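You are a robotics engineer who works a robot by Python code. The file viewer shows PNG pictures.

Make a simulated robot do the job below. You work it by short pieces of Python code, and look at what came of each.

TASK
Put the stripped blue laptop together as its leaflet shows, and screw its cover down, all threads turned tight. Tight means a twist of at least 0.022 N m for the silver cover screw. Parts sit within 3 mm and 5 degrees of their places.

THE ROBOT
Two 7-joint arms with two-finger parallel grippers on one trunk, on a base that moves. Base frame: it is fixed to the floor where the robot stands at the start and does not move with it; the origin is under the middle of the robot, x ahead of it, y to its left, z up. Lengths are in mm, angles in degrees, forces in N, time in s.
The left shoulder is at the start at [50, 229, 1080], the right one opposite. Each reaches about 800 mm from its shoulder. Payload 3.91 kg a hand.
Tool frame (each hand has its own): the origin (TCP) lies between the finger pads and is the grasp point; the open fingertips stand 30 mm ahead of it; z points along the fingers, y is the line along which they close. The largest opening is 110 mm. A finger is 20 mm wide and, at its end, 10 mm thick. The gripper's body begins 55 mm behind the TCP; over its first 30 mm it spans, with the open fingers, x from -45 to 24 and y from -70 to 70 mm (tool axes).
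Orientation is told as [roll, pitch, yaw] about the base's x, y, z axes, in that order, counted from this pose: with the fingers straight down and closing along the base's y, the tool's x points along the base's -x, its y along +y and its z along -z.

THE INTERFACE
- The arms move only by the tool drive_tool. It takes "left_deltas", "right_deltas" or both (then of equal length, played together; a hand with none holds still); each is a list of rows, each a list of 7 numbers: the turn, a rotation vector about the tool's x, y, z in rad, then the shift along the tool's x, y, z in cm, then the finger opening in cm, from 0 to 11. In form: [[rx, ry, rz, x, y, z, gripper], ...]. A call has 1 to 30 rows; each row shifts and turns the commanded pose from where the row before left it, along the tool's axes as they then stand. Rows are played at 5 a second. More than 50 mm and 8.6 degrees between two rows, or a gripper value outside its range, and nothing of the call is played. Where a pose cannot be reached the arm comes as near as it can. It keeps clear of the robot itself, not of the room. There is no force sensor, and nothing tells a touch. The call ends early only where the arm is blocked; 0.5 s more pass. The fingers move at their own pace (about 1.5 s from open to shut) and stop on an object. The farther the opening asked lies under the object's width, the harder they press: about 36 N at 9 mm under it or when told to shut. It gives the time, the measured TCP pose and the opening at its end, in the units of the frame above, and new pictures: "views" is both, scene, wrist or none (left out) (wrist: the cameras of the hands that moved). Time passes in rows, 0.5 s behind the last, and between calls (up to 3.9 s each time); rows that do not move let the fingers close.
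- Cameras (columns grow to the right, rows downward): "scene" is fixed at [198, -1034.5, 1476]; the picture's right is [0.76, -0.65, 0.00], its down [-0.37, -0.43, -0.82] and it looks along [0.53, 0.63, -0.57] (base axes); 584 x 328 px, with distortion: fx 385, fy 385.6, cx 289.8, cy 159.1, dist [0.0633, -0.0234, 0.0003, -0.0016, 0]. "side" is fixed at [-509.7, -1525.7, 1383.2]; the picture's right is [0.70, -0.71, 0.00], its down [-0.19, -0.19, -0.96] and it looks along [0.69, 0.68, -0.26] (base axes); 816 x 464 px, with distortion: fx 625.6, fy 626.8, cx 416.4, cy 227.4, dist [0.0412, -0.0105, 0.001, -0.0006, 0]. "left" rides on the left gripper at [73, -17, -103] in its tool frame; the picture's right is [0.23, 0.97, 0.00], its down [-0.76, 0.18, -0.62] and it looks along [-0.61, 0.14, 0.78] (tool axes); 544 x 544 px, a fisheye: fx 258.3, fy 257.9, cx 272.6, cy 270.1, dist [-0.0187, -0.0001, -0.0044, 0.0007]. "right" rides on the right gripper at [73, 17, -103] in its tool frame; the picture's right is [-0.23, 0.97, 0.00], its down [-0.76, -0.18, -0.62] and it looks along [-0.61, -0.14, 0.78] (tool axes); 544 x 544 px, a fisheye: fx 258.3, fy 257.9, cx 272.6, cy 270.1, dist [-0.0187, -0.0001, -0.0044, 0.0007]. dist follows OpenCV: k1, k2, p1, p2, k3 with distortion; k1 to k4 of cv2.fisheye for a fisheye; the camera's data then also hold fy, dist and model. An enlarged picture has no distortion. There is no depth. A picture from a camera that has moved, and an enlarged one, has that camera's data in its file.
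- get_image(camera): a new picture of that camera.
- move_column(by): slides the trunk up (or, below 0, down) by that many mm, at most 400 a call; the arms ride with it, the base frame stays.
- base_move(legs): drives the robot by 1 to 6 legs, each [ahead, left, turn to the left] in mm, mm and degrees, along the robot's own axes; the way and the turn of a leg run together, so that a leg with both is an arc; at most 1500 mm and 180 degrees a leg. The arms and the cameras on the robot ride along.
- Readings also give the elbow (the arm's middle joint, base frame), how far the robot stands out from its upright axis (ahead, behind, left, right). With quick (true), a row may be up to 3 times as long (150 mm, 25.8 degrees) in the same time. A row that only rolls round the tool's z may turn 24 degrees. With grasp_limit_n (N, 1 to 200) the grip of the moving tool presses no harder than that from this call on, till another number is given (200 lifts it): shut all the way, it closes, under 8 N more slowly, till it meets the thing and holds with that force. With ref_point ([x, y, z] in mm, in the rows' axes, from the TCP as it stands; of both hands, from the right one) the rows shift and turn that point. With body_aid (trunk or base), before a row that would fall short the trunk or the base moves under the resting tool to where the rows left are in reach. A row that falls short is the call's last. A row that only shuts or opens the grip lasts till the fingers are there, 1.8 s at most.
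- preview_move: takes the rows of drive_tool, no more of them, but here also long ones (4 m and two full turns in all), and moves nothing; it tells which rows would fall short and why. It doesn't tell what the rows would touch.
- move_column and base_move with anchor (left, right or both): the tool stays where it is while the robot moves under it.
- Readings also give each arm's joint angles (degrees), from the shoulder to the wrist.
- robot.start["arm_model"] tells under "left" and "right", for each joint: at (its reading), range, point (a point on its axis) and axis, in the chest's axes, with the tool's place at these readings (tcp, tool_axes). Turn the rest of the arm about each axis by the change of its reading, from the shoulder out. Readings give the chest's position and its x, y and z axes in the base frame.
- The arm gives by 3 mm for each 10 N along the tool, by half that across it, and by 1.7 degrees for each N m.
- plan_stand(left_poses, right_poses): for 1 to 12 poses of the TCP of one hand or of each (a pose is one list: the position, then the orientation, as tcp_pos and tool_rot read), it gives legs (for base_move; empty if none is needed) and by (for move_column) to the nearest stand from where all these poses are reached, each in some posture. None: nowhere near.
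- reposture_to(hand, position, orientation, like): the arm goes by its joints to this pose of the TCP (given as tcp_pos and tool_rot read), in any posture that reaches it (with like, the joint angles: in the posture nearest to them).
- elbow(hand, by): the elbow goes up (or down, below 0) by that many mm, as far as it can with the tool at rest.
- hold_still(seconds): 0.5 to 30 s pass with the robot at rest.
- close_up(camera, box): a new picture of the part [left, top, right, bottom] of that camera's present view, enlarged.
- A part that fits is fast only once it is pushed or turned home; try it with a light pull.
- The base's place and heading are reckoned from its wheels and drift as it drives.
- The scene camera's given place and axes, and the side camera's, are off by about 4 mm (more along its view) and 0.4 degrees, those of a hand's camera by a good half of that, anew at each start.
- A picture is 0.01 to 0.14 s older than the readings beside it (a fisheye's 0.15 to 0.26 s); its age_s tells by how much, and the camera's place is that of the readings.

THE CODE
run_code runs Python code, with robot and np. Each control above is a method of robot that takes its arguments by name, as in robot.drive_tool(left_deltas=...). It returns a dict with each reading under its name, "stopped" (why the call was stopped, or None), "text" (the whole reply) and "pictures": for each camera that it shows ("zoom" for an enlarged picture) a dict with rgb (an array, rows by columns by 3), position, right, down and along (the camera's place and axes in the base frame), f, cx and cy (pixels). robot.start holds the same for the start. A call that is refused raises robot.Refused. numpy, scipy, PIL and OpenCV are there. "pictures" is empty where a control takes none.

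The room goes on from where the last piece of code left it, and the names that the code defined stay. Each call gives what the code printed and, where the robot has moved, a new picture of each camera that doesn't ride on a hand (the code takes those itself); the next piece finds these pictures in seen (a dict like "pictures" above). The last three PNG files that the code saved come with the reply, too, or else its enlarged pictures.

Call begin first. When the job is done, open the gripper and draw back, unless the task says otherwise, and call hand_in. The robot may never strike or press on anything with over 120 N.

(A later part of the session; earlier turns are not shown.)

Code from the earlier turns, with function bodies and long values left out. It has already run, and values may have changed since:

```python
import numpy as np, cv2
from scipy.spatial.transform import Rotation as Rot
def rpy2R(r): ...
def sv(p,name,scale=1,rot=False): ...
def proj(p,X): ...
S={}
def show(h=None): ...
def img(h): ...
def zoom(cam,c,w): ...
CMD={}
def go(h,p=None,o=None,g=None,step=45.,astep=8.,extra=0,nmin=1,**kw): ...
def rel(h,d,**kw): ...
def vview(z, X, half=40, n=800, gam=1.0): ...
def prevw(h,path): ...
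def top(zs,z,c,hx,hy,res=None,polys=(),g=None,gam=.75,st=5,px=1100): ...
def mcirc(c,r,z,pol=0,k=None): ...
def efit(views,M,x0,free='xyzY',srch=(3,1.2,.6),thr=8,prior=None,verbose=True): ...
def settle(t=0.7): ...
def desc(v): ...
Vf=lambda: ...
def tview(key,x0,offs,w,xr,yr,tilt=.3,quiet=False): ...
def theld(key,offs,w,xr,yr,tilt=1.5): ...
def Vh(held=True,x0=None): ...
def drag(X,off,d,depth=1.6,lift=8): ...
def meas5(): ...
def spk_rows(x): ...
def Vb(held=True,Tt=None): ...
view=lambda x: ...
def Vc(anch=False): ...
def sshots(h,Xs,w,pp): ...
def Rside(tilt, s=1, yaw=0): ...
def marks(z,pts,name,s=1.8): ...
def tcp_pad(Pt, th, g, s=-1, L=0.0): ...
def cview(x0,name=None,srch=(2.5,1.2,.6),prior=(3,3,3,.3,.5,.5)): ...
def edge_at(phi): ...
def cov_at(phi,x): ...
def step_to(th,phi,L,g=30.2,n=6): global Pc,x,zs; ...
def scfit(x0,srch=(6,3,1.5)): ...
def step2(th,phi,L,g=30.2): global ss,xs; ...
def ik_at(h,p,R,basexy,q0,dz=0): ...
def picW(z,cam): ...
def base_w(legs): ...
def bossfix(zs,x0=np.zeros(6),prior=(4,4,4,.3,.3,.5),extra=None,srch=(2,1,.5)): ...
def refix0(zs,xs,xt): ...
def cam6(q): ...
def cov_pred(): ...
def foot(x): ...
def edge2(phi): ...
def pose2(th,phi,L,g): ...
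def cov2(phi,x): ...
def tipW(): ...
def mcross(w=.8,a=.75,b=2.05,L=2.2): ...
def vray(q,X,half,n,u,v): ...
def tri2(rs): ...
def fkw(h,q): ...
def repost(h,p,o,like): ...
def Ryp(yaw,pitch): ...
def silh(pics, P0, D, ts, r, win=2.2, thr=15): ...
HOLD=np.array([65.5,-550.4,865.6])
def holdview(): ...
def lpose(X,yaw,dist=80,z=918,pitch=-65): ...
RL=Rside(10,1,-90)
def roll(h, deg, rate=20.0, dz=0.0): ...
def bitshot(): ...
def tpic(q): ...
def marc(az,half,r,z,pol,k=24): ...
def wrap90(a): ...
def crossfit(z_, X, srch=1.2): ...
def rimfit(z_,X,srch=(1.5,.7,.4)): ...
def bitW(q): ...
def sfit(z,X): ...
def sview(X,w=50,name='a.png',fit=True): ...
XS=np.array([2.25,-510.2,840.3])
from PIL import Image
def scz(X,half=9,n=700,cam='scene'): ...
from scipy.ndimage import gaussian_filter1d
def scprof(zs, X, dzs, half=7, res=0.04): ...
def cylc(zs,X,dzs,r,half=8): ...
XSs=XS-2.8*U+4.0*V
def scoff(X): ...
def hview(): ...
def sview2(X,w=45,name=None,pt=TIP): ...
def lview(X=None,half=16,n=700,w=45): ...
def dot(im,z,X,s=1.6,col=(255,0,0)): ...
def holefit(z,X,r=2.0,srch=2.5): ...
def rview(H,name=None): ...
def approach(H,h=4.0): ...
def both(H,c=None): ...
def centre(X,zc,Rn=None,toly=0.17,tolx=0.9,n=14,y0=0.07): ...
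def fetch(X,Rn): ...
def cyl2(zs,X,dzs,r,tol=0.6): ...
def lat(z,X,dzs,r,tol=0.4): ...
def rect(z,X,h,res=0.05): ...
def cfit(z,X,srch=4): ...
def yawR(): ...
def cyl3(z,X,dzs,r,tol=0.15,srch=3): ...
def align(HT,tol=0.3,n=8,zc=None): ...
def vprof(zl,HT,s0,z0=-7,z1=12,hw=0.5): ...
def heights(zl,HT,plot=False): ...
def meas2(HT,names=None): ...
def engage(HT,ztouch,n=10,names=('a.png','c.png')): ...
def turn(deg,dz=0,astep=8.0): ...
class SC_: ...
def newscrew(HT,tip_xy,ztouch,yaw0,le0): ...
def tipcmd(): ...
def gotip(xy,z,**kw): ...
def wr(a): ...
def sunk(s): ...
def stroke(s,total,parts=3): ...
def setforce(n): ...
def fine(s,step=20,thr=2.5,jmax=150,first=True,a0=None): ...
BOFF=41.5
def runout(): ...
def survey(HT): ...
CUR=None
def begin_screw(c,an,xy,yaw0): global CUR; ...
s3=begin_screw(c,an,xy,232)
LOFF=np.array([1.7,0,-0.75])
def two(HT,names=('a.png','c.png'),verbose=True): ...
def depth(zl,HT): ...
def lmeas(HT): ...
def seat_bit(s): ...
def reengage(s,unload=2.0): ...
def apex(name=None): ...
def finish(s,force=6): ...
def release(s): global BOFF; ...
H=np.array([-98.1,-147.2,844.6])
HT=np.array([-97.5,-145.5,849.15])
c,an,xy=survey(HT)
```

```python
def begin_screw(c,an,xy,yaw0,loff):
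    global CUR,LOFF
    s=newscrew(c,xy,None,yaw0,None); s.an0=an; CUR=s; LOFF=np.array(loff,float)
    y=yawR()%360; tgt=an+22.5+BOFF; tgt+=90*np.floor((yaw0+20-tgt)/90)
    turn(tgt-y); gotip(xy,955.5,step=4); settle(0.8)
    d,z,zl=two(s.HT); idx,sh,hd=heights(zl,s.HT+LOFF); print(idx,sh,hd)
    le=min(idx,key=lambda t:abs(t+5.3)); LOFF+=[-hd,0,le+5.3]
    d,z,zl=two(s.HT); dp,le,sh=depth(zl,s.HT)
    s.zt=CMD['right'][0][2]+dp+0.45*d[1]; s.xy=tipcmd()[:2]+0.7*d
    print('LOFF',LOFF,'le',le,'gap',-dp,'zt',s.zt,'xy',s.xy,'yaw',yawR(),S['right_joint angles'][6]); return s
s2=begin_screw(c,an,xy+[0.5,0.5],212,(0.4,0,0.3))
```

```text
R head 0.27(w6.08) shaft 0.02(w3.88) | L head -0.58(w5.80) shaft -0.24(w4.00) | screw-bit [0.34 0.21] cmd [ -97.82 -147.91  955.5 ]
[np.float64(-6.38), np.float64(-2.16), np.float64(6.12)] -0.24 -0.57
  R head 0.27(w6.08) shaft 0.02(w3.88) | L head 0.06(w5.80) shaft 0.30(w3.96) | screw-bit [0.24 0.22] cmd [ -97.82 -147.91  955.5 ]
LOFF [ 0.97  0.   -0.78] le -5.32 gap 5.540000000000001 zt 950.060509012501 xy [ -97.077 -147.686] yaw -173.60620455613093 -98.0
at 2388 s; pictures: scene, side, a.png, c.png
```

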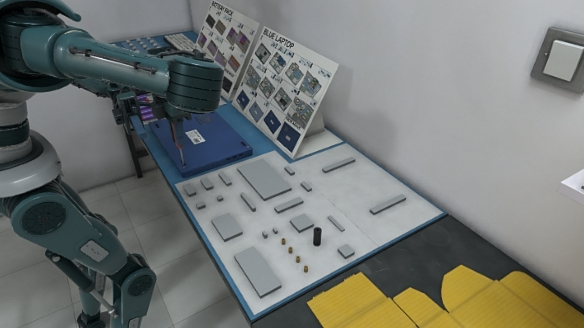

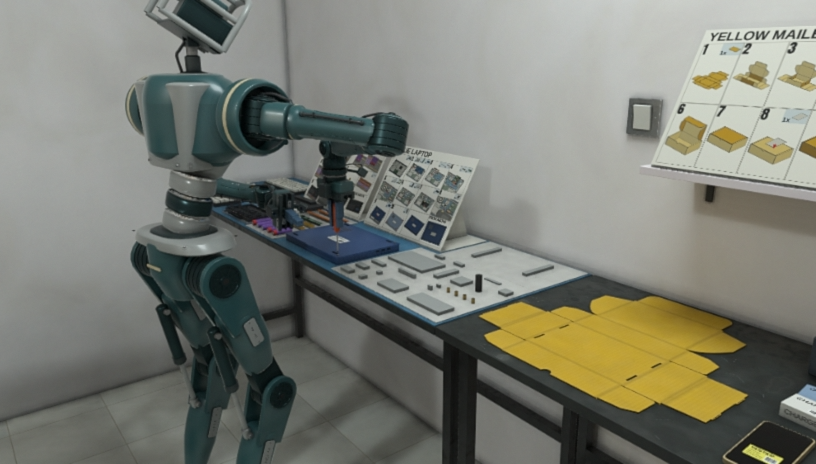

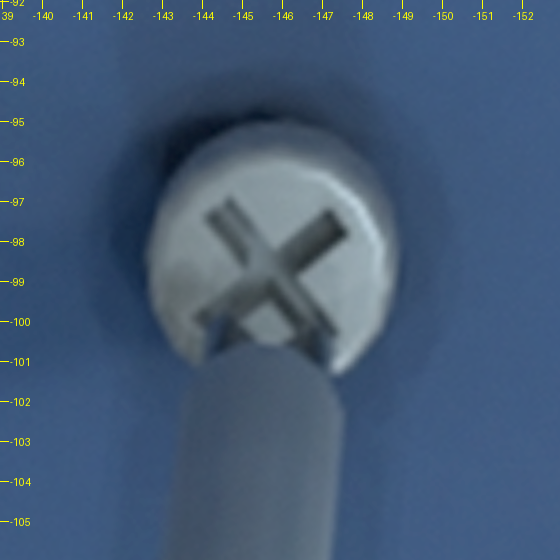

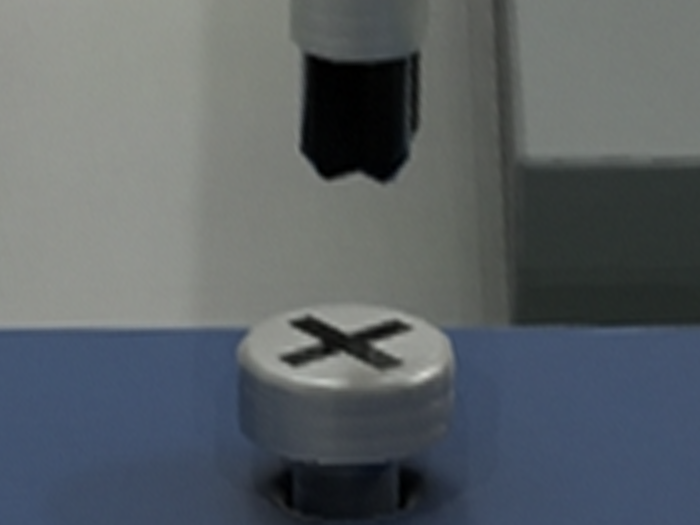

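```python
seat_bit(s2); ims=stroke(s2,(yawR()%360)+60); show('right')
reengage(s2); ims+=stroke(s2,(yawR()%360)+60); show('right')
Image.fromarray(np.vstack([np.hstack(ims[:3]),np.hstack(ims[3:])])).save('c.png')
```

```text
pre off [-0.6   0.97] zt est 950.98
   pre off [-0.26 -0.5 ] zt est 951.37
   off [-0.42 -0.44] depth -0.04 headedge -5.30 cmd [ -98.24 -147.18  949.91] yaw -173.6 open 16.7
   off [-0.38 -0.47] depth -0.03 headedge -5.34 cmd [ -98.47 -147.47  949.72] yaw -173.6 open 16.7
   off [-0.34 -0.35] depth -0.06 headedge -5.36 cmd [ -98.79 -147.88  949.57] yaw -173.6 open 16.7
   off [-0.08  0.4 ] depth 0.94 headedge -5.38 cmd [ -99.15 -148.23  949.69] yaw -173.6 open 16.7
   off [-0.12  0.35] depth 1.74 headedge -5.30 cmd [ -98.56 -147.55  948.01] yaw -173.6 open 16.7
   depth 1.84 headedge -5.30 shoulder -0.24 cmd z 947.89 yaw 104.3 j7 -17.0 open 16.7
   depth 1.82 headedge -5.34 shoulder -0.26 cmd z 947.78 yaw 22.1 j7 64.1 open 16.7
   depth 1.84 headedge -5.46 shoulder -0.40 cmd z 947.66 yaw -60.0 j7 145.1 open 16.7
 turned 243 sunk 0.34
right [ -98.1 -147.   950.7] [  0.2  -0.2 -59.2] open 16.7 J [ 59  66 -83 138  66 -85 145] elb z 1175 t 2411.2
 cross angle -24.5 q 93 count fix -0.4 -> turned 243; yaw change 1.4
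   pre off [ 0.52 -0.33] zt est 950.52
   off [-0.14 -0.08] depth 0.84 headedge -5.44 cmd [ -97.94 -147.56  949.45] yaw -146.6 open 16.7
   off [-0.18  0.11] depth 1.88 headedge -5.40 cmd [ -97.94 -147.56  947.55] yaw -146.6 open 16.7
   depth 1.82 headedge -5.40 shoulder -0.32 cmd z 947.43 yaw 122.3 j7 -36.0 open 16.7
   depth 1.82 headedge -5.36 shoulder -0.28 cmd z 947.30 yaw 31.1 j7 54.0 open 16.7
   depth 1.82 headedge -5.40 shoulder -0.32 cmd z 947.17 yaw -60.0 j7 144.3 open 16.7
 turned 513 sunk 0.71
right [ -96.5 -146.5  951. ] [  0.1  -0.3 -59.2] open 16.7 J [ 54  65 -77 138  65 -87 144] elb z 1165 t 2441.8
at 2442 s; pictures: scene, side, c.png
```

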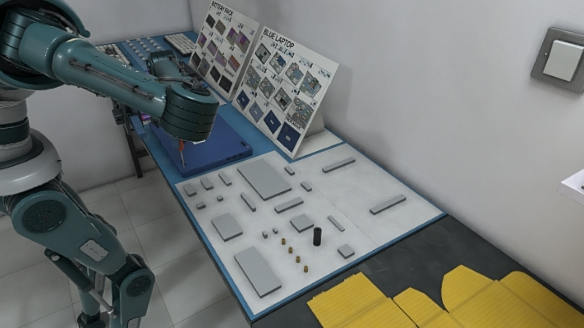

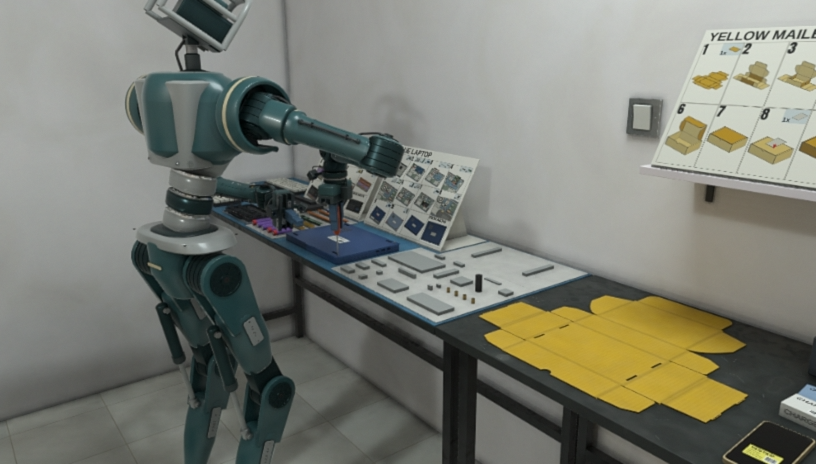

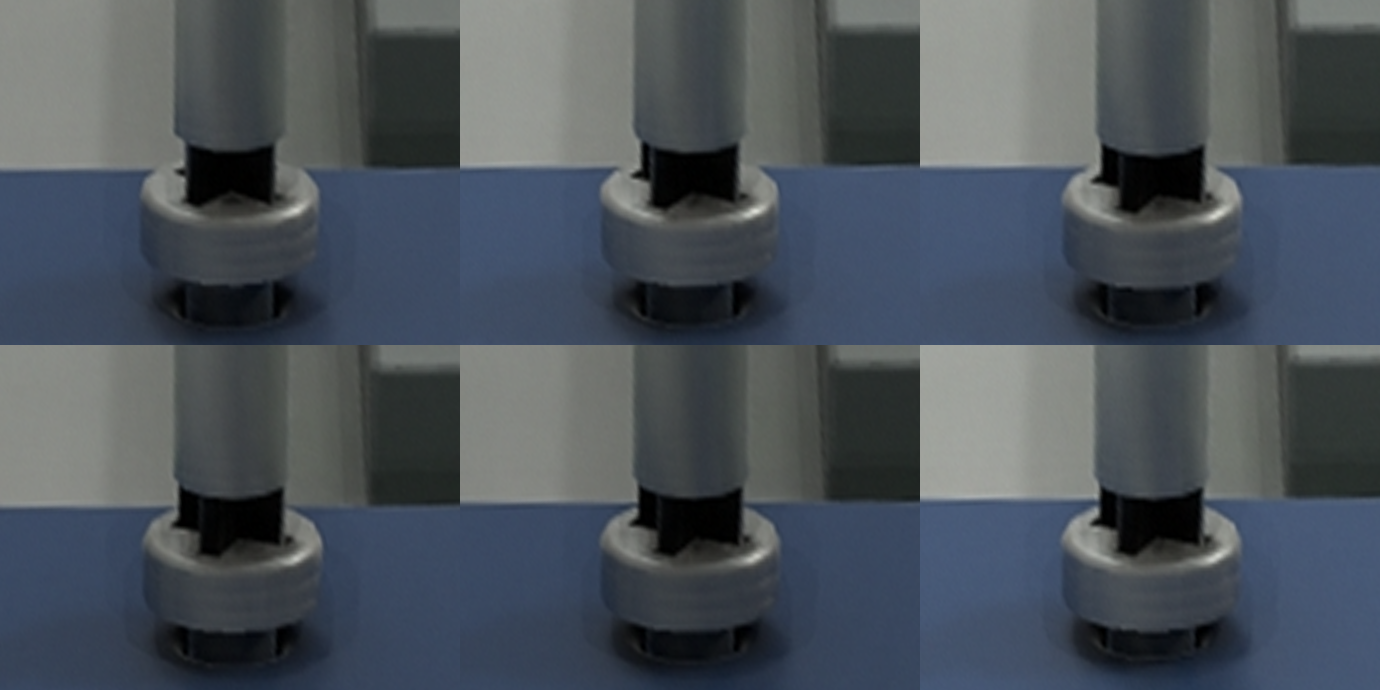

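```python
for k in range(3):
    reengage(s2); tot=min((yawR()%360)+60,1345-s2.turned); stroke(s2,tot)
reengage(s2); a0,a=finish(s2,7)
```

```text
cross angle -24.5 q 103 count fix -0.4 -> turned 513; yaw change 1.4
   pre off [0.4  0.37] zt est 950.54
   off [-0.28 -0.33] depth 0.01 headedge -5.42 cmd [ -97.78 -147.42  949.02] yaw -146.6 open 16.7
   off [-0.26 -0.36] depth -0.00 headedge -5.42 cmd [ -98.06 -147.66  949.2 ] yaw -146.6 open 16.7
   off [-0.3  -0.34] depth 0.03 headedge -5.36 cmd [ -98.18 -147.86  949.07] yaw -146.6 open 16.7
   off [-0.26 -0.39] depth 0.03 headedge -5.36 cmd [ -98.39 -148.    949.03] yaw -146.6 open 16.7
   off [0.   0.25] depth 0.98 headedge -5.42 cmd [ -98.6  -148.44  948.91] yaw -146.6 open 16.7
   off [-0.04  0.23] depth 1.84 headedge -5.40 cmd [ -98.06 -147.78  947.12] yaw -146.6 open 16.7
   depth 1.78 headedge -5.44 shoulder -0.32 cmd z 946.99 yaw 122.3 j7 -36.3 open 16.7
   depth 1.80 headedge -5.46 shoulder -0.36 cmd z 946.86 yaw 31.1 j7 53.0 open 16.7
   depth 1.86 headedge -5.46 shoulder -0.42 cmd z 946.74 yaw -60.0 j7 142.5 open 16.7
 turned 783 sunk 1.09
 cross angle -25.0 q 94 count fix 0.1 -> turned 784; yaw change 0.9
   pre off [-1.18 -0.25] zt est 950.54
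   pre off [-0.34 -0.88] zt est 950.81
   off [-0.02  0.07] depth 1.08 headedge -5.44 cmd [ -98.86 -147.96  948.69] yaw -147.1 open 16.7
   off [-0.08  0.13] depth 1.94 headedge -5.38 cmd [ -98.86 -147.96  946.79] yaw -147.1 open 16.7
   depth 1.76 headedge -5.44 shoulder -0.30 cmd z 946.67 yaw 121.9 j7 -36.9 open 16.8
   depth 1.84 headedge -5.36 shoulder -0.30 cmd z 946.54 yaw 31.0 j7 53.1 open 16.8
   depth 1.86 headedge -5.44 shoulder -0.40 cmd z 946.41 yaw -60.0 j7 142.1 open 16.8
 turned 1053 sunk 1.46
 cross angle -24.5 q 95 count fix -0.4 -> turned 1053; yaw change 1.4
   pre off [ 0.72 -0.25] zt est 950.55
   off [0.02 0.25] depth 0.96 headedge -5.44 cmd [ -98.57 -148.07  948.26] yaw -146.6 open 16.8
   off [-0.06  0.31] depth 1.80 headedge -5.44 cmd [ -98.57 -148.07  946.36] yaw -146.6 open 16.8
   depth 1.98 headedge nan shoulder -0.38 cmd z 946.24 yaw 122.3 j7 -36.9 open 16.8
   depth 1.96 headedge nan shoulder -0.36 cmd z 946.11 yaw 31.1 j7 52.3 open 16.8
   depth 1.96 headedge nan shoulder -0.36 cmd z 945.98 yaw -60.0 j7 142.3 open 16.8
 turned 1323 sunk 1.84
 cross angle -26.5 q 94 count fix 1.6 -> turned 1325; yaw change -0.6
   pre off [ 0.98 -0.56] zt est 950.15
   pre off [0.04 0.07] zt est 950.60
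   off [0.12 0.12] depth 0.73 headedge nan cmd [ -97.78 -148.47  947.76] yaw -148.6 open 16.8
   off [-0.12  0.2 ] depth 1.96 headedge nan cmd [ -97.78 -148.47  945.86] yaw -148.6 open 16.8
 apex0 [285.5 240.7   2.6]
   turned 1342 yaw -168.6 apex [0.  0.1 0.2] open 16.9 depth 1.98
   turned 1362 yaw 171.4 apex [ 0.3 -0.1  0.1] open 16.9 depth 2.02
   turned 1382 yaw 151.4 apex [0.5 0.2 0.2] open 16.9 depth 2.00
   turned 1402 yaw 131.4 apex [0.8 0.7 0.4] open 16.9 depth 1.92
   turned 1422 yaw 111.4 apex [0.8 0.8 0.3] open 16.9 depth 1.94
   turned 1427 yaw 106.4 apex [1.5 4.4 1. ] open 16.8 depth 1.86
   turned 1432 yaw 101.4 apex [3.5 5.8 2.4] open 16.8 depth 1.86
   turned 1437 yaw 96.4 apex [4.  5.9 2.5] open 16.8 depth 1.90
   turned 1442 yaw 91.4 apex [4.3 5.7 2.6] open 16.8 depth 1.92
   turned 1447 yaw 86.4 apex [4.5 5.1 1.9] open 16.8 depth 1.86
   turned 1452 yaw 81.4 apex [-2.7  7.  -3.1] open 17.0 depth 1.84
   turned 1457 yaw 76.4 apex [-10.6  11.5  -7.2] open 17.1 depth 1.84
at 2577 s; pictures: scene, side, c.png, a.png
```

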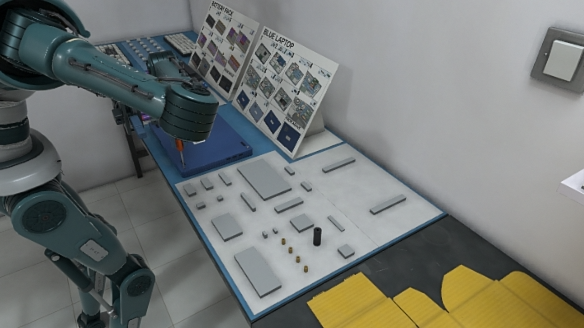

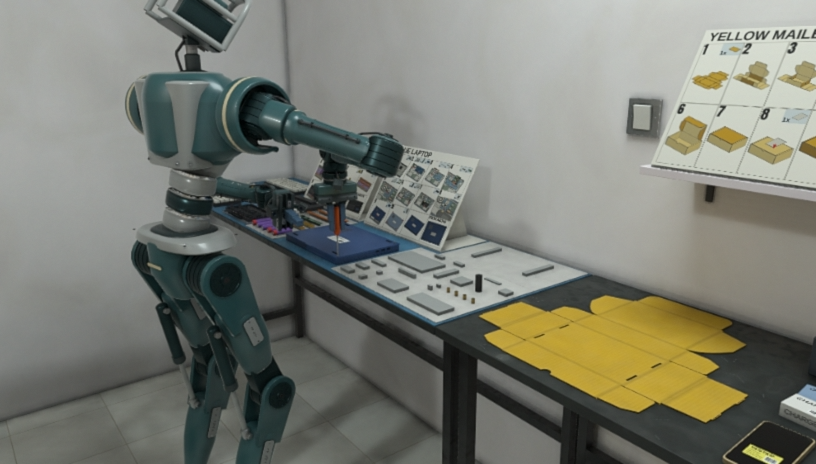

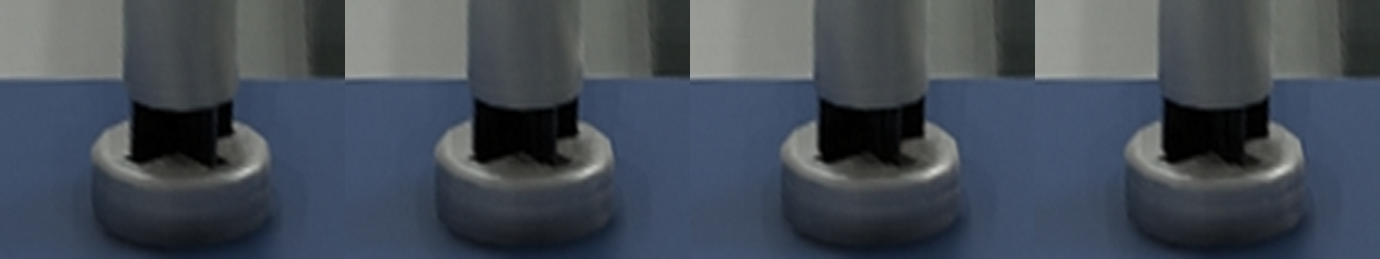

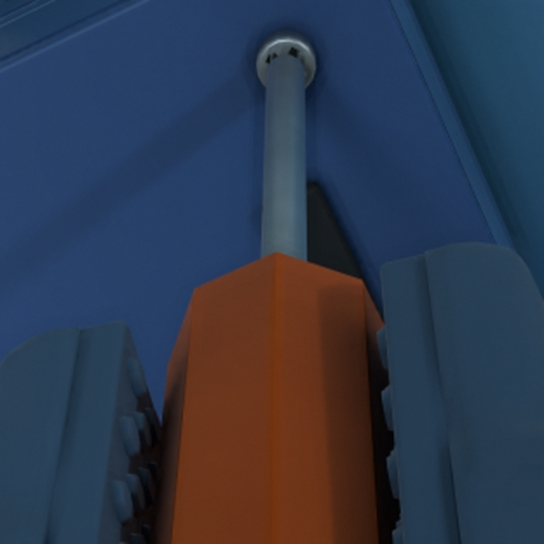

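```python
release(s2)
H=np.array([97.9,-147.2,844.6])
rel('right',(0,0,985-CMD['right'][0][2]),step=15)
go('right',(H[0],H[1],1020),rpy2R([0,0,0]),step=20)
go('left',(-171,-42,960),RL,step=15); go('left',(H[0]-73,H[1]+105,960),RL,step=20); go('left',(H[0]-73,H[1]+105,938),RL,step=15); settle(0.6)
bx=runout(); print(bx); show()
sv(vview(zoom('left',proj(img('left'),CMD['right'][0]+[0,0,-60]),140),CMD['right'][0]+[0,0,-60],70,700),'b.png')
```

```text
[273.4 249.3  -5.2] 17.1
[273.3 249.2  -5. ] 16.9
BOFF 28.89679069581254
cross [ -98.42 -144.62  847.15] 38.5 start angle 38.5 68
0 [-0.52 23.84] [-1.16  4.  ] [-1.74  3.96]
180 [-1.16 23.76] [-1.36  4.  ] [-0.92  3.92]
-0.7299999999999933
left [ 25.2 -40.3 937.1] [  80.1    0.  -180. ] open 0.1 J [ 45   7 -68  63 -52  52  -4] elb z 1034 t 2598.6
right [  96.8 -142.2 1024.9] [  -0.1    0.  -178.8] open 16.9 J [  74   52  -74   99   81  -94 -123] elb z 1196 t 2598.6
at 2599 s; pictures: scene, side, a.png, c.png, b.png
```

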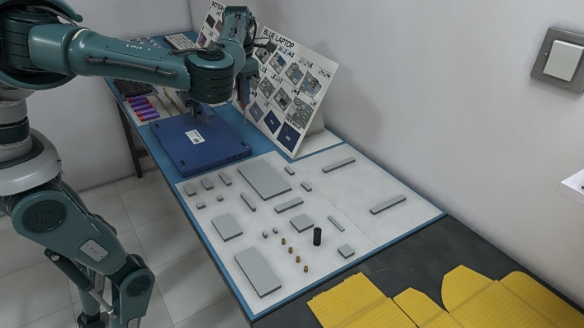

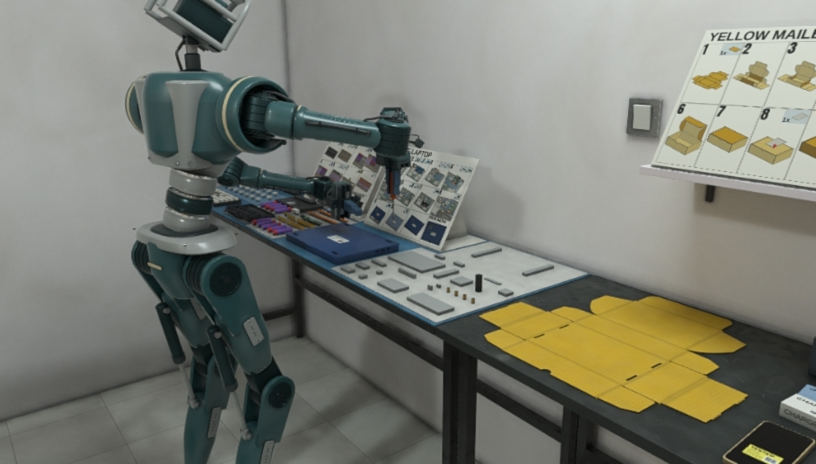

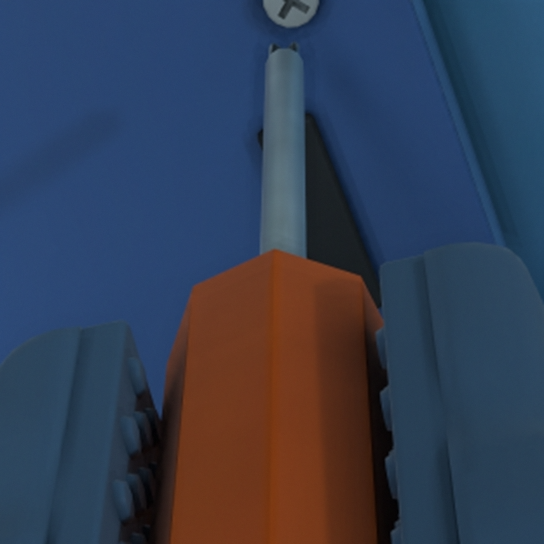

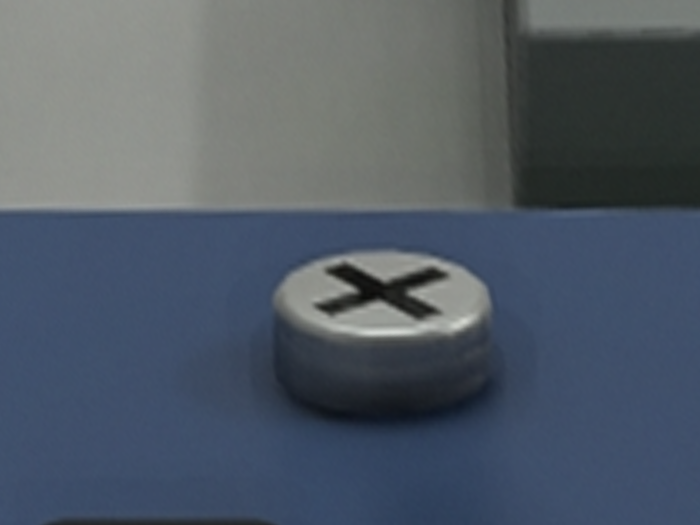

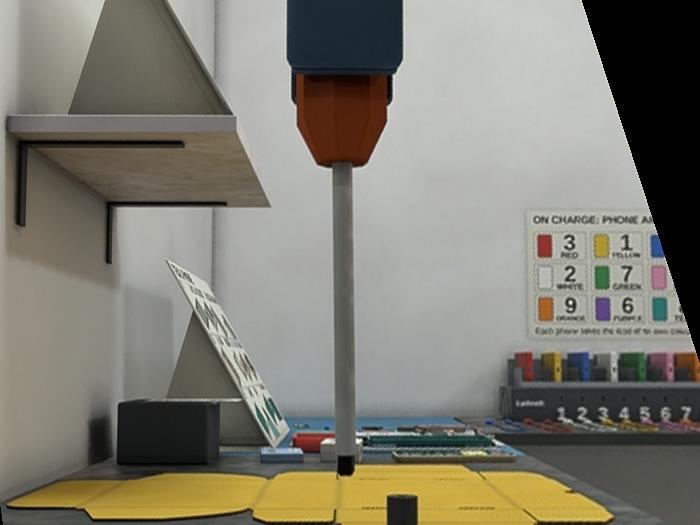

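```python
BIT=np.array([bx,0,105.]); print(CMD['right'][0])
gotip((98.5,-148),966,step=10); settle(0.8); show('right')
HT=np.array([97.5,-145.5,849.15]); c,an,xy=survey(HT); print(xy)
```

```text
[  97.9 -147.2 1020. ]
right [  97.  -140.4  969.6] [  -0.1    0.  -178.8] open 16.9 J [  68   52  -76   97   76  -88 -124] elb z 1175 t 2601.6
cross [  96.6  -145.26  849.15] 21.0 94 bit [  96.63 -140.96  864.52]
[  98.468 -152.305]
at 2602 s; pictures: scene, side, a.png, c.png
```

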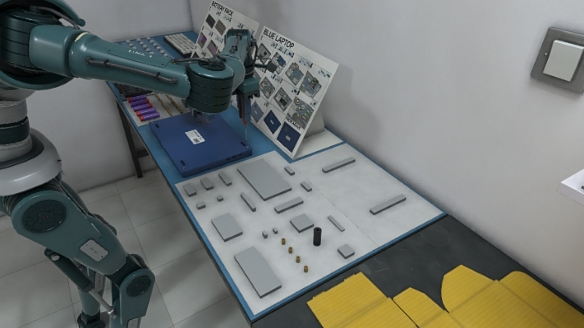

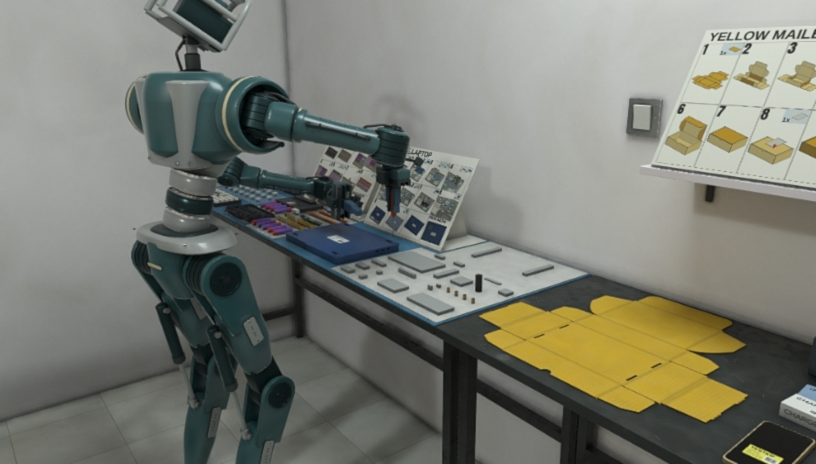

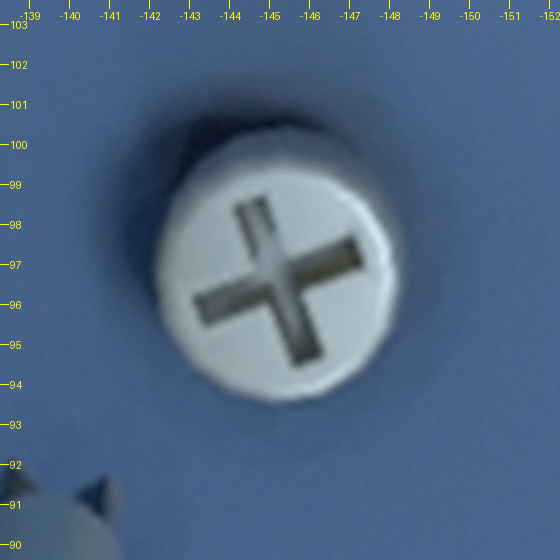

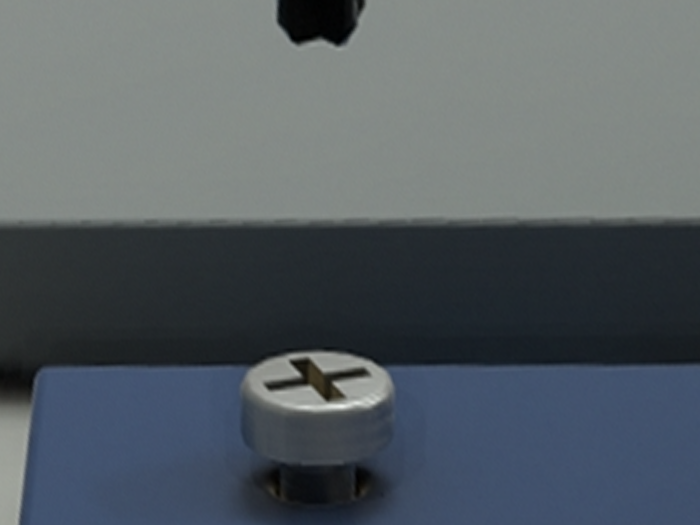

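```python
p,R=CMD['right']; off=np.array([-0.5,5.5,1.5])
CMD['right']=(p+off,Rot.from_rotvec([0,0,np.radians(1.0)]).as_matrix()@R)
xy=xy+off[:2]
s1=begin_screw(c,an,xy,196,(2.1,0,-0.7))
```

```text
R head 0.71(w5.68) shaft 0.02(w3.96) | L head -0.20(w6.08) shaft -0.40(w3.84) | screw-bit [-0.2   0.92] cmd [  98.66 -147.03  955.5 ]
[np.float64(-4.12), np.float64(7.3)] -0.4 -0.47
  R head 0.71(w5.68) shaft 0.04(w3.92) | L head 0.50(w5.80) shaft 0.06(w3.88) | screw-bit [-0.44  1.04] cmd [  98.66 -147.03  955.5 ]
LOFF [2.57 0.   0.48] le -5.3 gap 4.5600000000000005 zt 951.4071340898413 xy [  97.66  -146.078] yaw 162.3967906958124 -106.1
at 2605 s; pictures: scene, side, a.png, c.png
```

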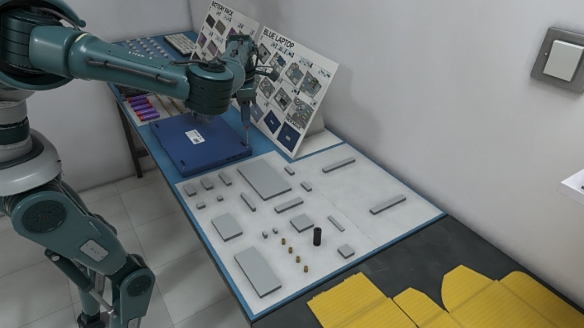

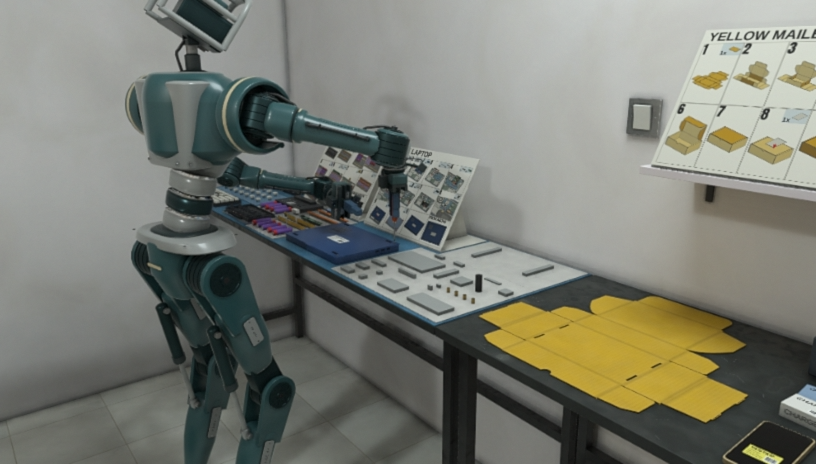

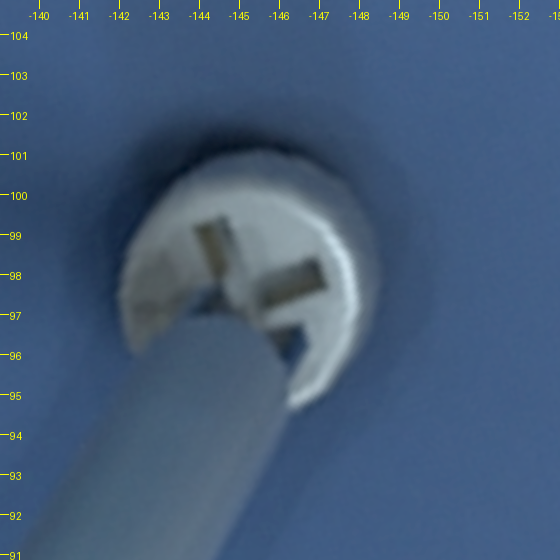

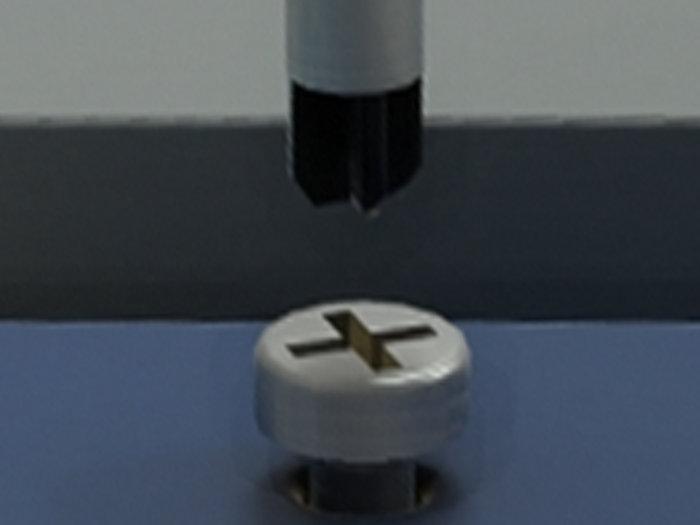

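```python
s1.xy=s1.xy+[0.1,-0.2]
seat_bit(s1); ims=stroke(s1,(yawR()%360)+77); show('right')
reengage(s1); ims+=stroke(s1,(yawR()%360)+77); show('right')
Image.fromarray(np.vstack([np.hstack(ims[:3]),np.hstack(ims[3:])])).save('c.png')
```

```text
pre off [-0.6   0.97] zt est 950.86
   pre off [ 0.66 -0.05] zt est 951.18
   off [-0.2   0.39] depth 0.53 headedge -5.30 cmd [  98.24 -145.75  950.29] yaw 162.4 open 16.9
   off [-0.46  0.05] depth 0.80 headedge -5.32 cmd [  97.99 -145.55  950.19] yaw 162.4 open 16.9
   off [-0.48  0.01] depth 1.62 headedge -5.32 cmd [  98.15 -145.68  948.39] yaw 162.4 open 16.9
   depth 1.78 headedge -5.36 shoulder -0.24 cmd z 948.28 yaw 82.6 j7 -27.3 open 16.9
   depth 1.90 headedge -5.30 shoulder -0.30 cmd z 948.17 yaw 2.8 j7 51.9 open 16.9
   depth 1.84 headedge -5.40 shoulder -0.34 cmd z 948.05 yaw -77.0 j7 130.8 open 16.9
 turned 236 sunk 0.33
right [  96.3 -145.2  952.2] [  0.3  -0.2 -76.7] open 16.9 J [ 53  48 -59  96  66 -94 131] elb z 1125 t 2626.6
 cross angle -38.5 q 114 count fix 3.1 -> turned 240; yaw change -3.1
   pre off [-0.64  0.06] zt est 950.21
   off [-0.28  0.09] depth 1.24 headedge -5.40 cmd [  98.   -145.34  949.56] yaw -167.1 open 16.9
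   off [-0.32  0.15] depth 1.86 headedge -5.42 cmd [  98.   -145.34  947.66] yaw -167.1 open 16.9
   depth 1.82 headedge -5.42 shoulder -0.34 cmd z 947.54 yaw 102.9 j7 -47.2 open 16.9
   depth 1.82 headedge -5.46 shoulder -0.38 cmd z 947.41 yaw 13.0 j7 42.2 open 16.9
   depth 1.90 headedge -5.46 shoulder -0.46 cmd z 947.29 yaw -77.0 j7 129.7 open 16.9
 turned 506 sunk 0.70
right [  96.7 -144.8  951.4] [ -0.1   0.  -76.6] open 16.9 J [ 52  48 -57  96  66 -96 130] elb z 1119 t 2654.6
at 2655 s; pictures: scene, side, c.png
```

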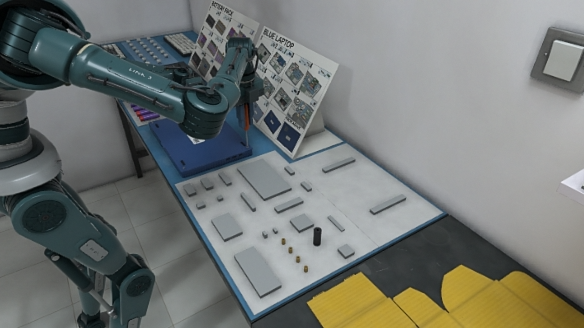

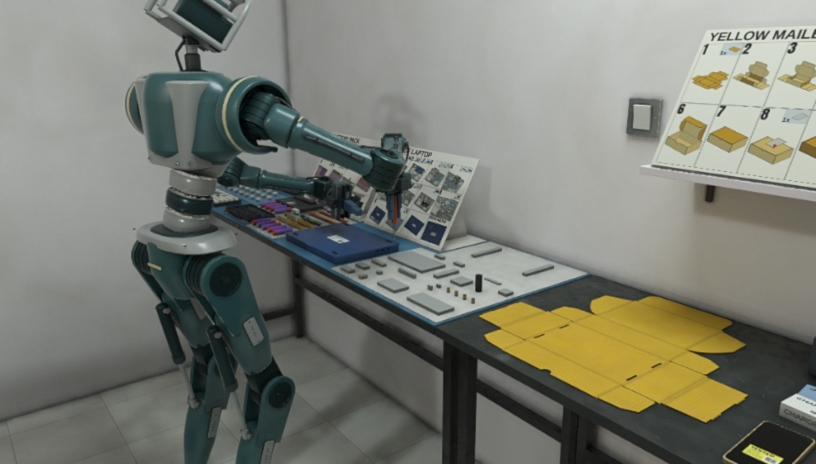

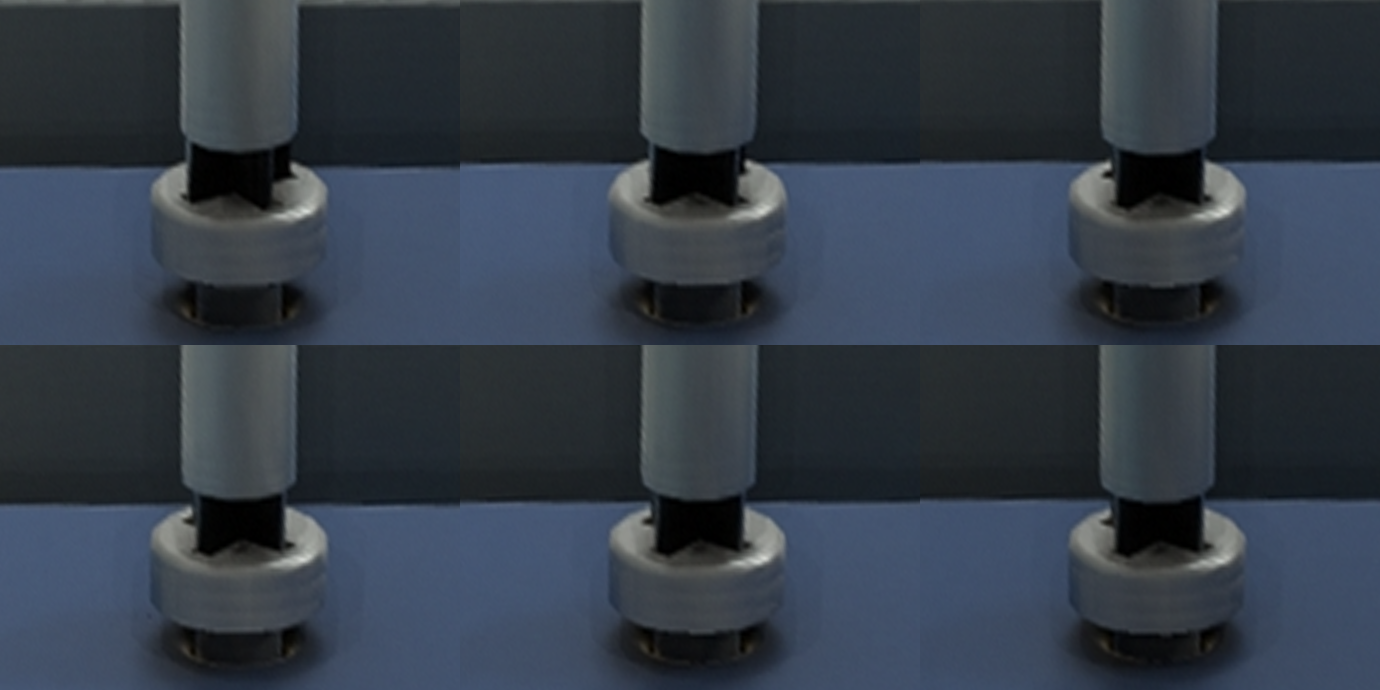

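```python
for k in range(3):
    reengage(s1); tot=min((yawR()%360)+77,1345-s1.turned); stroke(s1,tot)
reengage(s1); a0,a=finish(s1,8)
```

```text
cross angle -34.5 q 104 count fix -0.9 -> turned 506; yaw change 0.9
   pre off [0.02 0.01] zt est 950.52
   off [-0.98  0.32] depth -0.02 headedge -5.34 cmd [  98.   -145.29  949.09] yaw -163.1 open 16.9
   off [ 0.3  -0.87] depth -0.01 headedge -5.38 cmd [  97.3  -145.09  949.15] yaw -163.1 open 16.9
   off [-0.14 -0.6 ] depth -0.01 headedge -5.44 cmd [  97.54 -145.89  949.26] yaw -163.1 open 16.9
   off [0.3  0.31] depth 0.12 headedge -5.38 cmd [  97.4  -146.44  949.19] yaw -163.1 open 16.9
   off [0.26 0.25] depth 0.11 headedge -5.38 cmd [  97.53 -146.12  948.8 ] yaw -163.1 open 16.9
   off [0.28 0.25] depth 0.11 headedge -5.38 cmd [  97.71 -146.    949.19] yaw -163.1 open 16.9
   off [-0.48  0.68] depth 0.20 headedge -5.40 cmd [  97.9  -145.65  949.06] yaw -163.1 open 16.9
   off [-0.22  0.18] depth 1.12 headedge -5.40 cmd [  97.57 -145.11  948.87] yaw -163.1 open 16.9
   off [-0.3   0.27] depth 1.82 headedge -5.40 cmd [  97.85 -145.22  947.19] yaw -163.1 open 16.9
   depth 1.82 headedge -5.50 shoulder -0.42 cmd z 947.06 yaw 105.6 j7 -49.9 open 16.9
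   depth 1.82 headedge -5.48 shoulder -0.40 cmd z 946.93 yaw 14.3 j7 40.0 open 16.9
   depth 1.90 headedge -5.42 shoulder -0.42 cmd z 946.81 yaw -77.0 j7 129.5 open 16.9
 turned 776 sunk 1.08
 cross angle -36.0 q 106 count fix 0.6 -> turned 777; yaw change -0.6
   pre off [-0.32  0.11] zt est 950.80
   off [ 0.44 -0.29] depth -0.03 headedge -5.38 cmd [  97.87 -145.26  948.75] yaw -164.6 open 16.9
   off [-0.4   0.19] depth 0.09 headedge -5.40 cmd [  98.19 -145.36  948.47] yaw -164.6 open 16.9
   off [-0.4   0.25] depth 0.11 headedge -5.40 cmd [  98.02 -145.13  948.57] yaw -164.6 open 16.9
   off [-0.38  0.19] depth 1.18 headedge -5.42 cmd [  97.74 -144.96  948.58] yaw -164.6 open 16.9
   off [-0.34  0.23] depth 1.82 headedge -5.48 cmd [  97.83 -145.16  946.85] yaw -164.6 open 16.9
   depth 1.80 headedge -5.46 shoulder -0.36 cmd z 946.73 yaw 104.6 j7 -49.2 open 16.9
   depth 1.88 headedge -5.44 shoulder -0.42 cmd z 946.60 yaw 13.8 j7 40.7 open 16.9
   depth 1.94 headedge -5.34 shoulder -0.38 cmd z 946.47 yaw -77.0 j7 129.6 open 16.9
 turned 1046 sunk 1.45
 cross angle -37.5 q 96 count fix 2.1 -> turned 1048; yaw change -2.1
   pre off [-0.12  0.17] zt est 950.21
   off [-0.28  0.3 ] depth 0.48 headedge -5.34 cmd [  97.83 -145.21  948.17] yaw -166.1 open 16.9
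   off [-0.36  0.38] depth 0.41 headedge -5.34 cmd [  97.61 -145.11  948.06] yaw -166.1 open 16.9
   off [-0.08  0.13] depth 0.50 headedge -5.38 cmd [  97.46 -144.87  948.21] yaw -166.1 open 16.9
   off [-0.06  0.07] depth 0.49 headedge -5.34 cmd [  97.38 -144.86  948.31] yaw -166.1 open 16.9
   off [-0.   -0.05] depth 0.42 headedge -5.32 cmd [  97.19 -144.86  948.37] yaw -166.1 open 16.9
   off [-0.24  0.14] depth 1.42 headedge -5.42 cmd [  97.12 -144.8   948.13] yaw -166.1 open 16.9
   off [-0.24  0.18] depth 1.88 headedge -5.40 cmd [  97.58 -145.06  946.27] yaw -166.1 open 16.9
   depth 1.94 headedge nan shoulder -0.34 cmd z 946.14 yaw 103.6 j7 -48.7 open 16.9
   depth 1.98 headedge nan shoulder -0.38 cmd z 946.01 yaw 13.3 j7 40.6 open 16.9
   depth 2.00 headedge nan shoulder -0.40 cmd z 945.89 yaw -77.0 j7 128.7 open 16.9
 turned 1316 sunk 1.83
 cross angle -36.5 q 104 count fix 1.1 -> turned 1318; yaw change -1.1
   pre off [-0.48 -0.66] zt est 949.86
   off [-0.16  0.13] depth 1.02 headedge nan cmd [  97.63 -145.46  947.53] yaw -165.1 open 16.9
   off [-0.28  0.2 ] depth 1.92 headedge nan cmd [  97.63 -145.46  945.63] yaw -165.1 open 16.9
 apex0 [276.2 248.7  -2.4]
   turned 1334 yaw 174.9 apex [ 0.1 -0.1  0.1] open 17.3 depth 2.00
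   turned 1354 yaw 154.9 apex [ 0.4 -0.1  0.3] open 17.3 depth 1.98
   turned 1374 yaw 134.9 apex [ 0.7 -0.   0.3] open 17.3 depth 1.98
   turned 1394 yaw 114.9 apex [0.9 0.2 1.6] open 17.3 depth 1.94
   turned 1414 yaw 94.9 apex [-0.9  0.5 -1.3] open 17.3 depth 1.98
   turned 1420 yaw 89.9 apex [ 0.2 -0.  -0.1] open 17.3 depth 1.98
   turned 1424 yaw 84.9 apex [ 0.2 -0.1  0.1] open 17.3 depth 1.96
   turned 1430 yaw 79.9 apex [ 0.1 -0.1  0. ] open 17.3 depth 1.96
   turned 1434 yaw 74.9 apex [ 0.2 -0.2  0.1] open 17.3 depth 1.90
   turned 1440 yaw 69.9 apex [ 0.3 -0.2  0.1] open 17.3 depth 1.92
   turned 1444 yaw 64.9 apex [ 0.2 -0.2  0.1] open 17.3 depth 1.94
   turned 1450 yaw 59.9 apex [-1.6  0.9 -1. ] open 17.4 depth 1.94
   turned 1454 yaw 54.9 apex [-10.3   6.9  -5.6] open 17.5 depth 1.92
at 2801 s; pictures: scene, side, c.png, a.png
```

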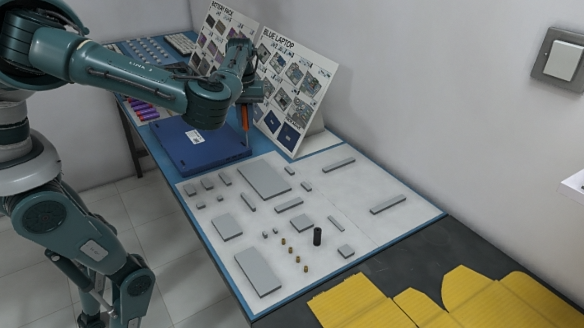

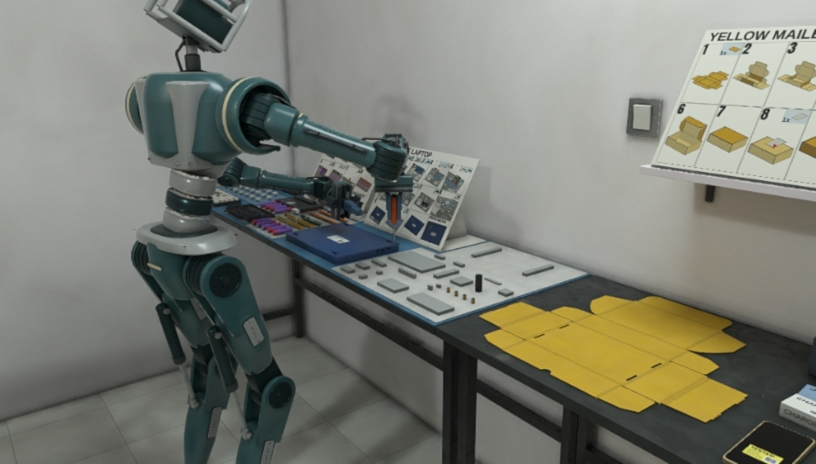

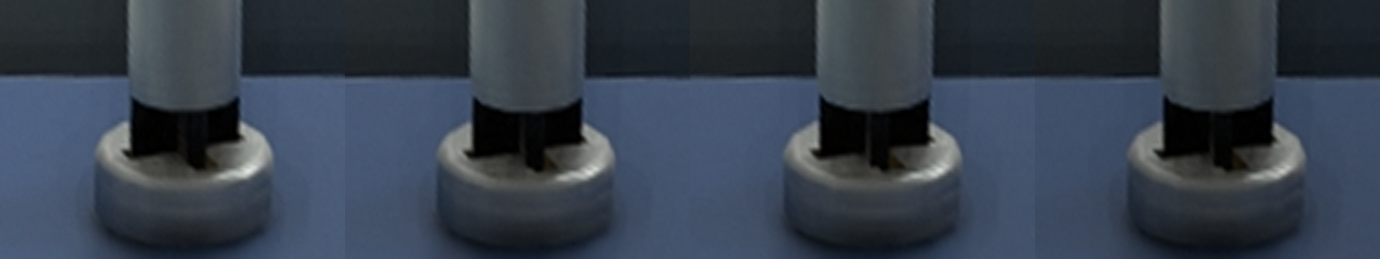

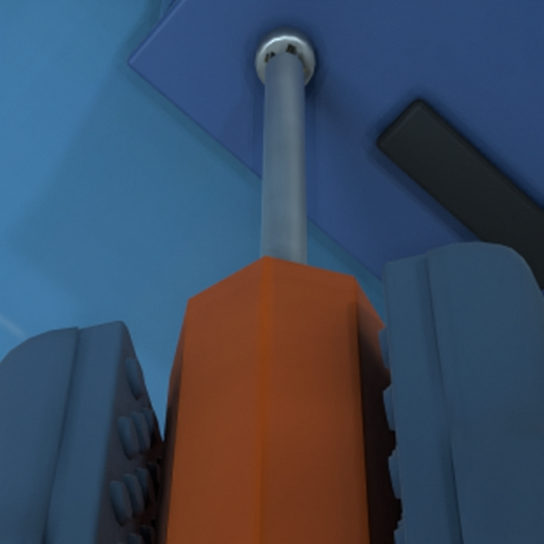

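```python
release(s1); show('right')
```

```text
[265.2 255.   -8.5] 17.5
[265.5 255.   -8.4] 17.2
BOFF 25.19337961349682
cross [  98.14 -145.1   847.15] 21.0 start angle 21.0 77
right [  96.9 -146.9  965.2] [-0.1  0.  59.7] open 17.2 J [ 60  50 -65  97  71 -93  -4] elb z 1149 t 2807.6
at 2808 s; pictures: scene, side, a.png, c.png
```

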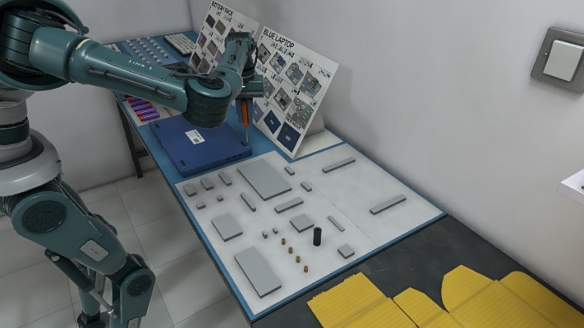

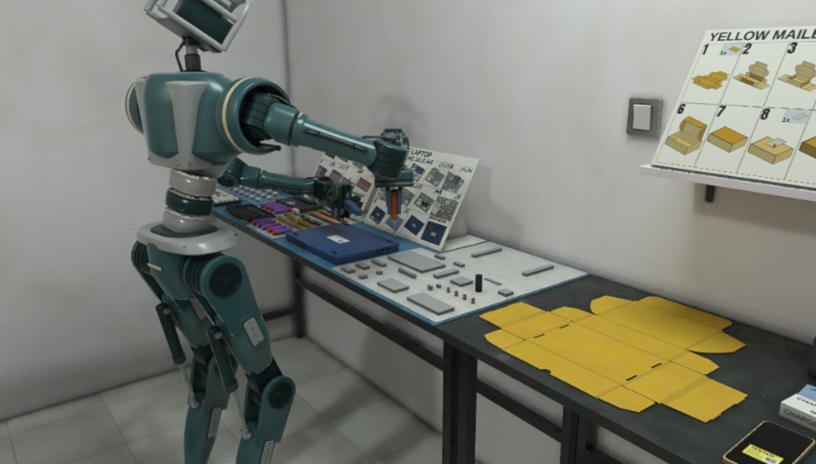

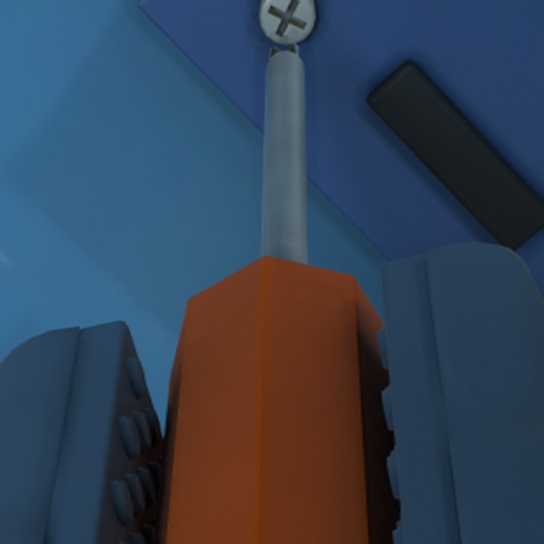

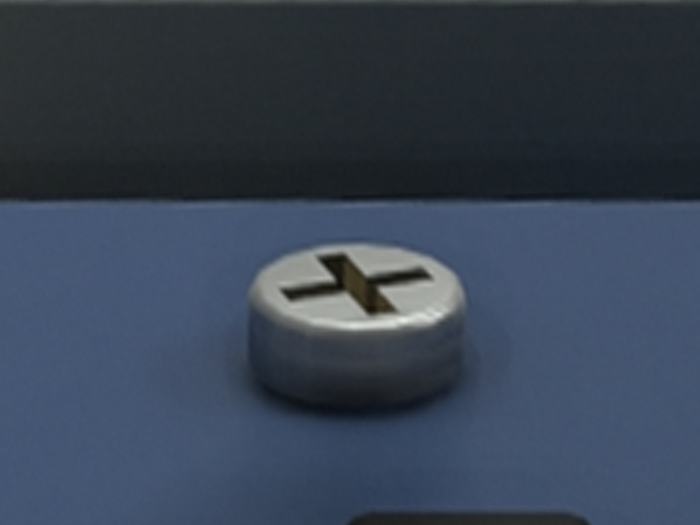

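```python
go('right',(H[0],H[1],1020),step=15)
go('left',(25,-42,1000),RL,step=15); go('left',(-120,254,1040),RL,step=20)
RB=rpy2R([0,0,-131.5])
go('right',(70,-330,1020),rpy2R([0,0,-30]),step=25); go('right',(66,-500,1010),RB,step=20)
gotip((65.5,-551.5),992,step=10); settle(0.8); show()
def hfit(z,X):
    x=efit([z],mcirc((0,0),8.75,0,0),np.r_[X,0,0,0],'xy',srch=(4,1.5,0.6),verbose=False); return x
q=img('right'); z=zoom('right',proj(q,HOLD),45); print(bitW(z))
sv(top([z],865.6,HOLD[:2],13,13,px=700,st=1),'a.png')
zs,im=scz(HOLD+(XSs-XS)+[0,0,6],half=22); sv(im,'b.png')
```

```text
left [-117.7  258.2 1040.2] [  80.1    0.  -180. ] open 0.1 J [ 33  63 -51 103 -33  69  -5] elb z 1128 t 2825.1
right [  68.2 -552.2  994.5] [  -0.2    0.1 -131. ] open 17.2 J [ 45  87 -54  68  92 -81 124] elb z 1233 t 2825.1
[  67.39  -552.587  888.411]
at 2825 s; pictures: scene, side, a.png, b.png
```

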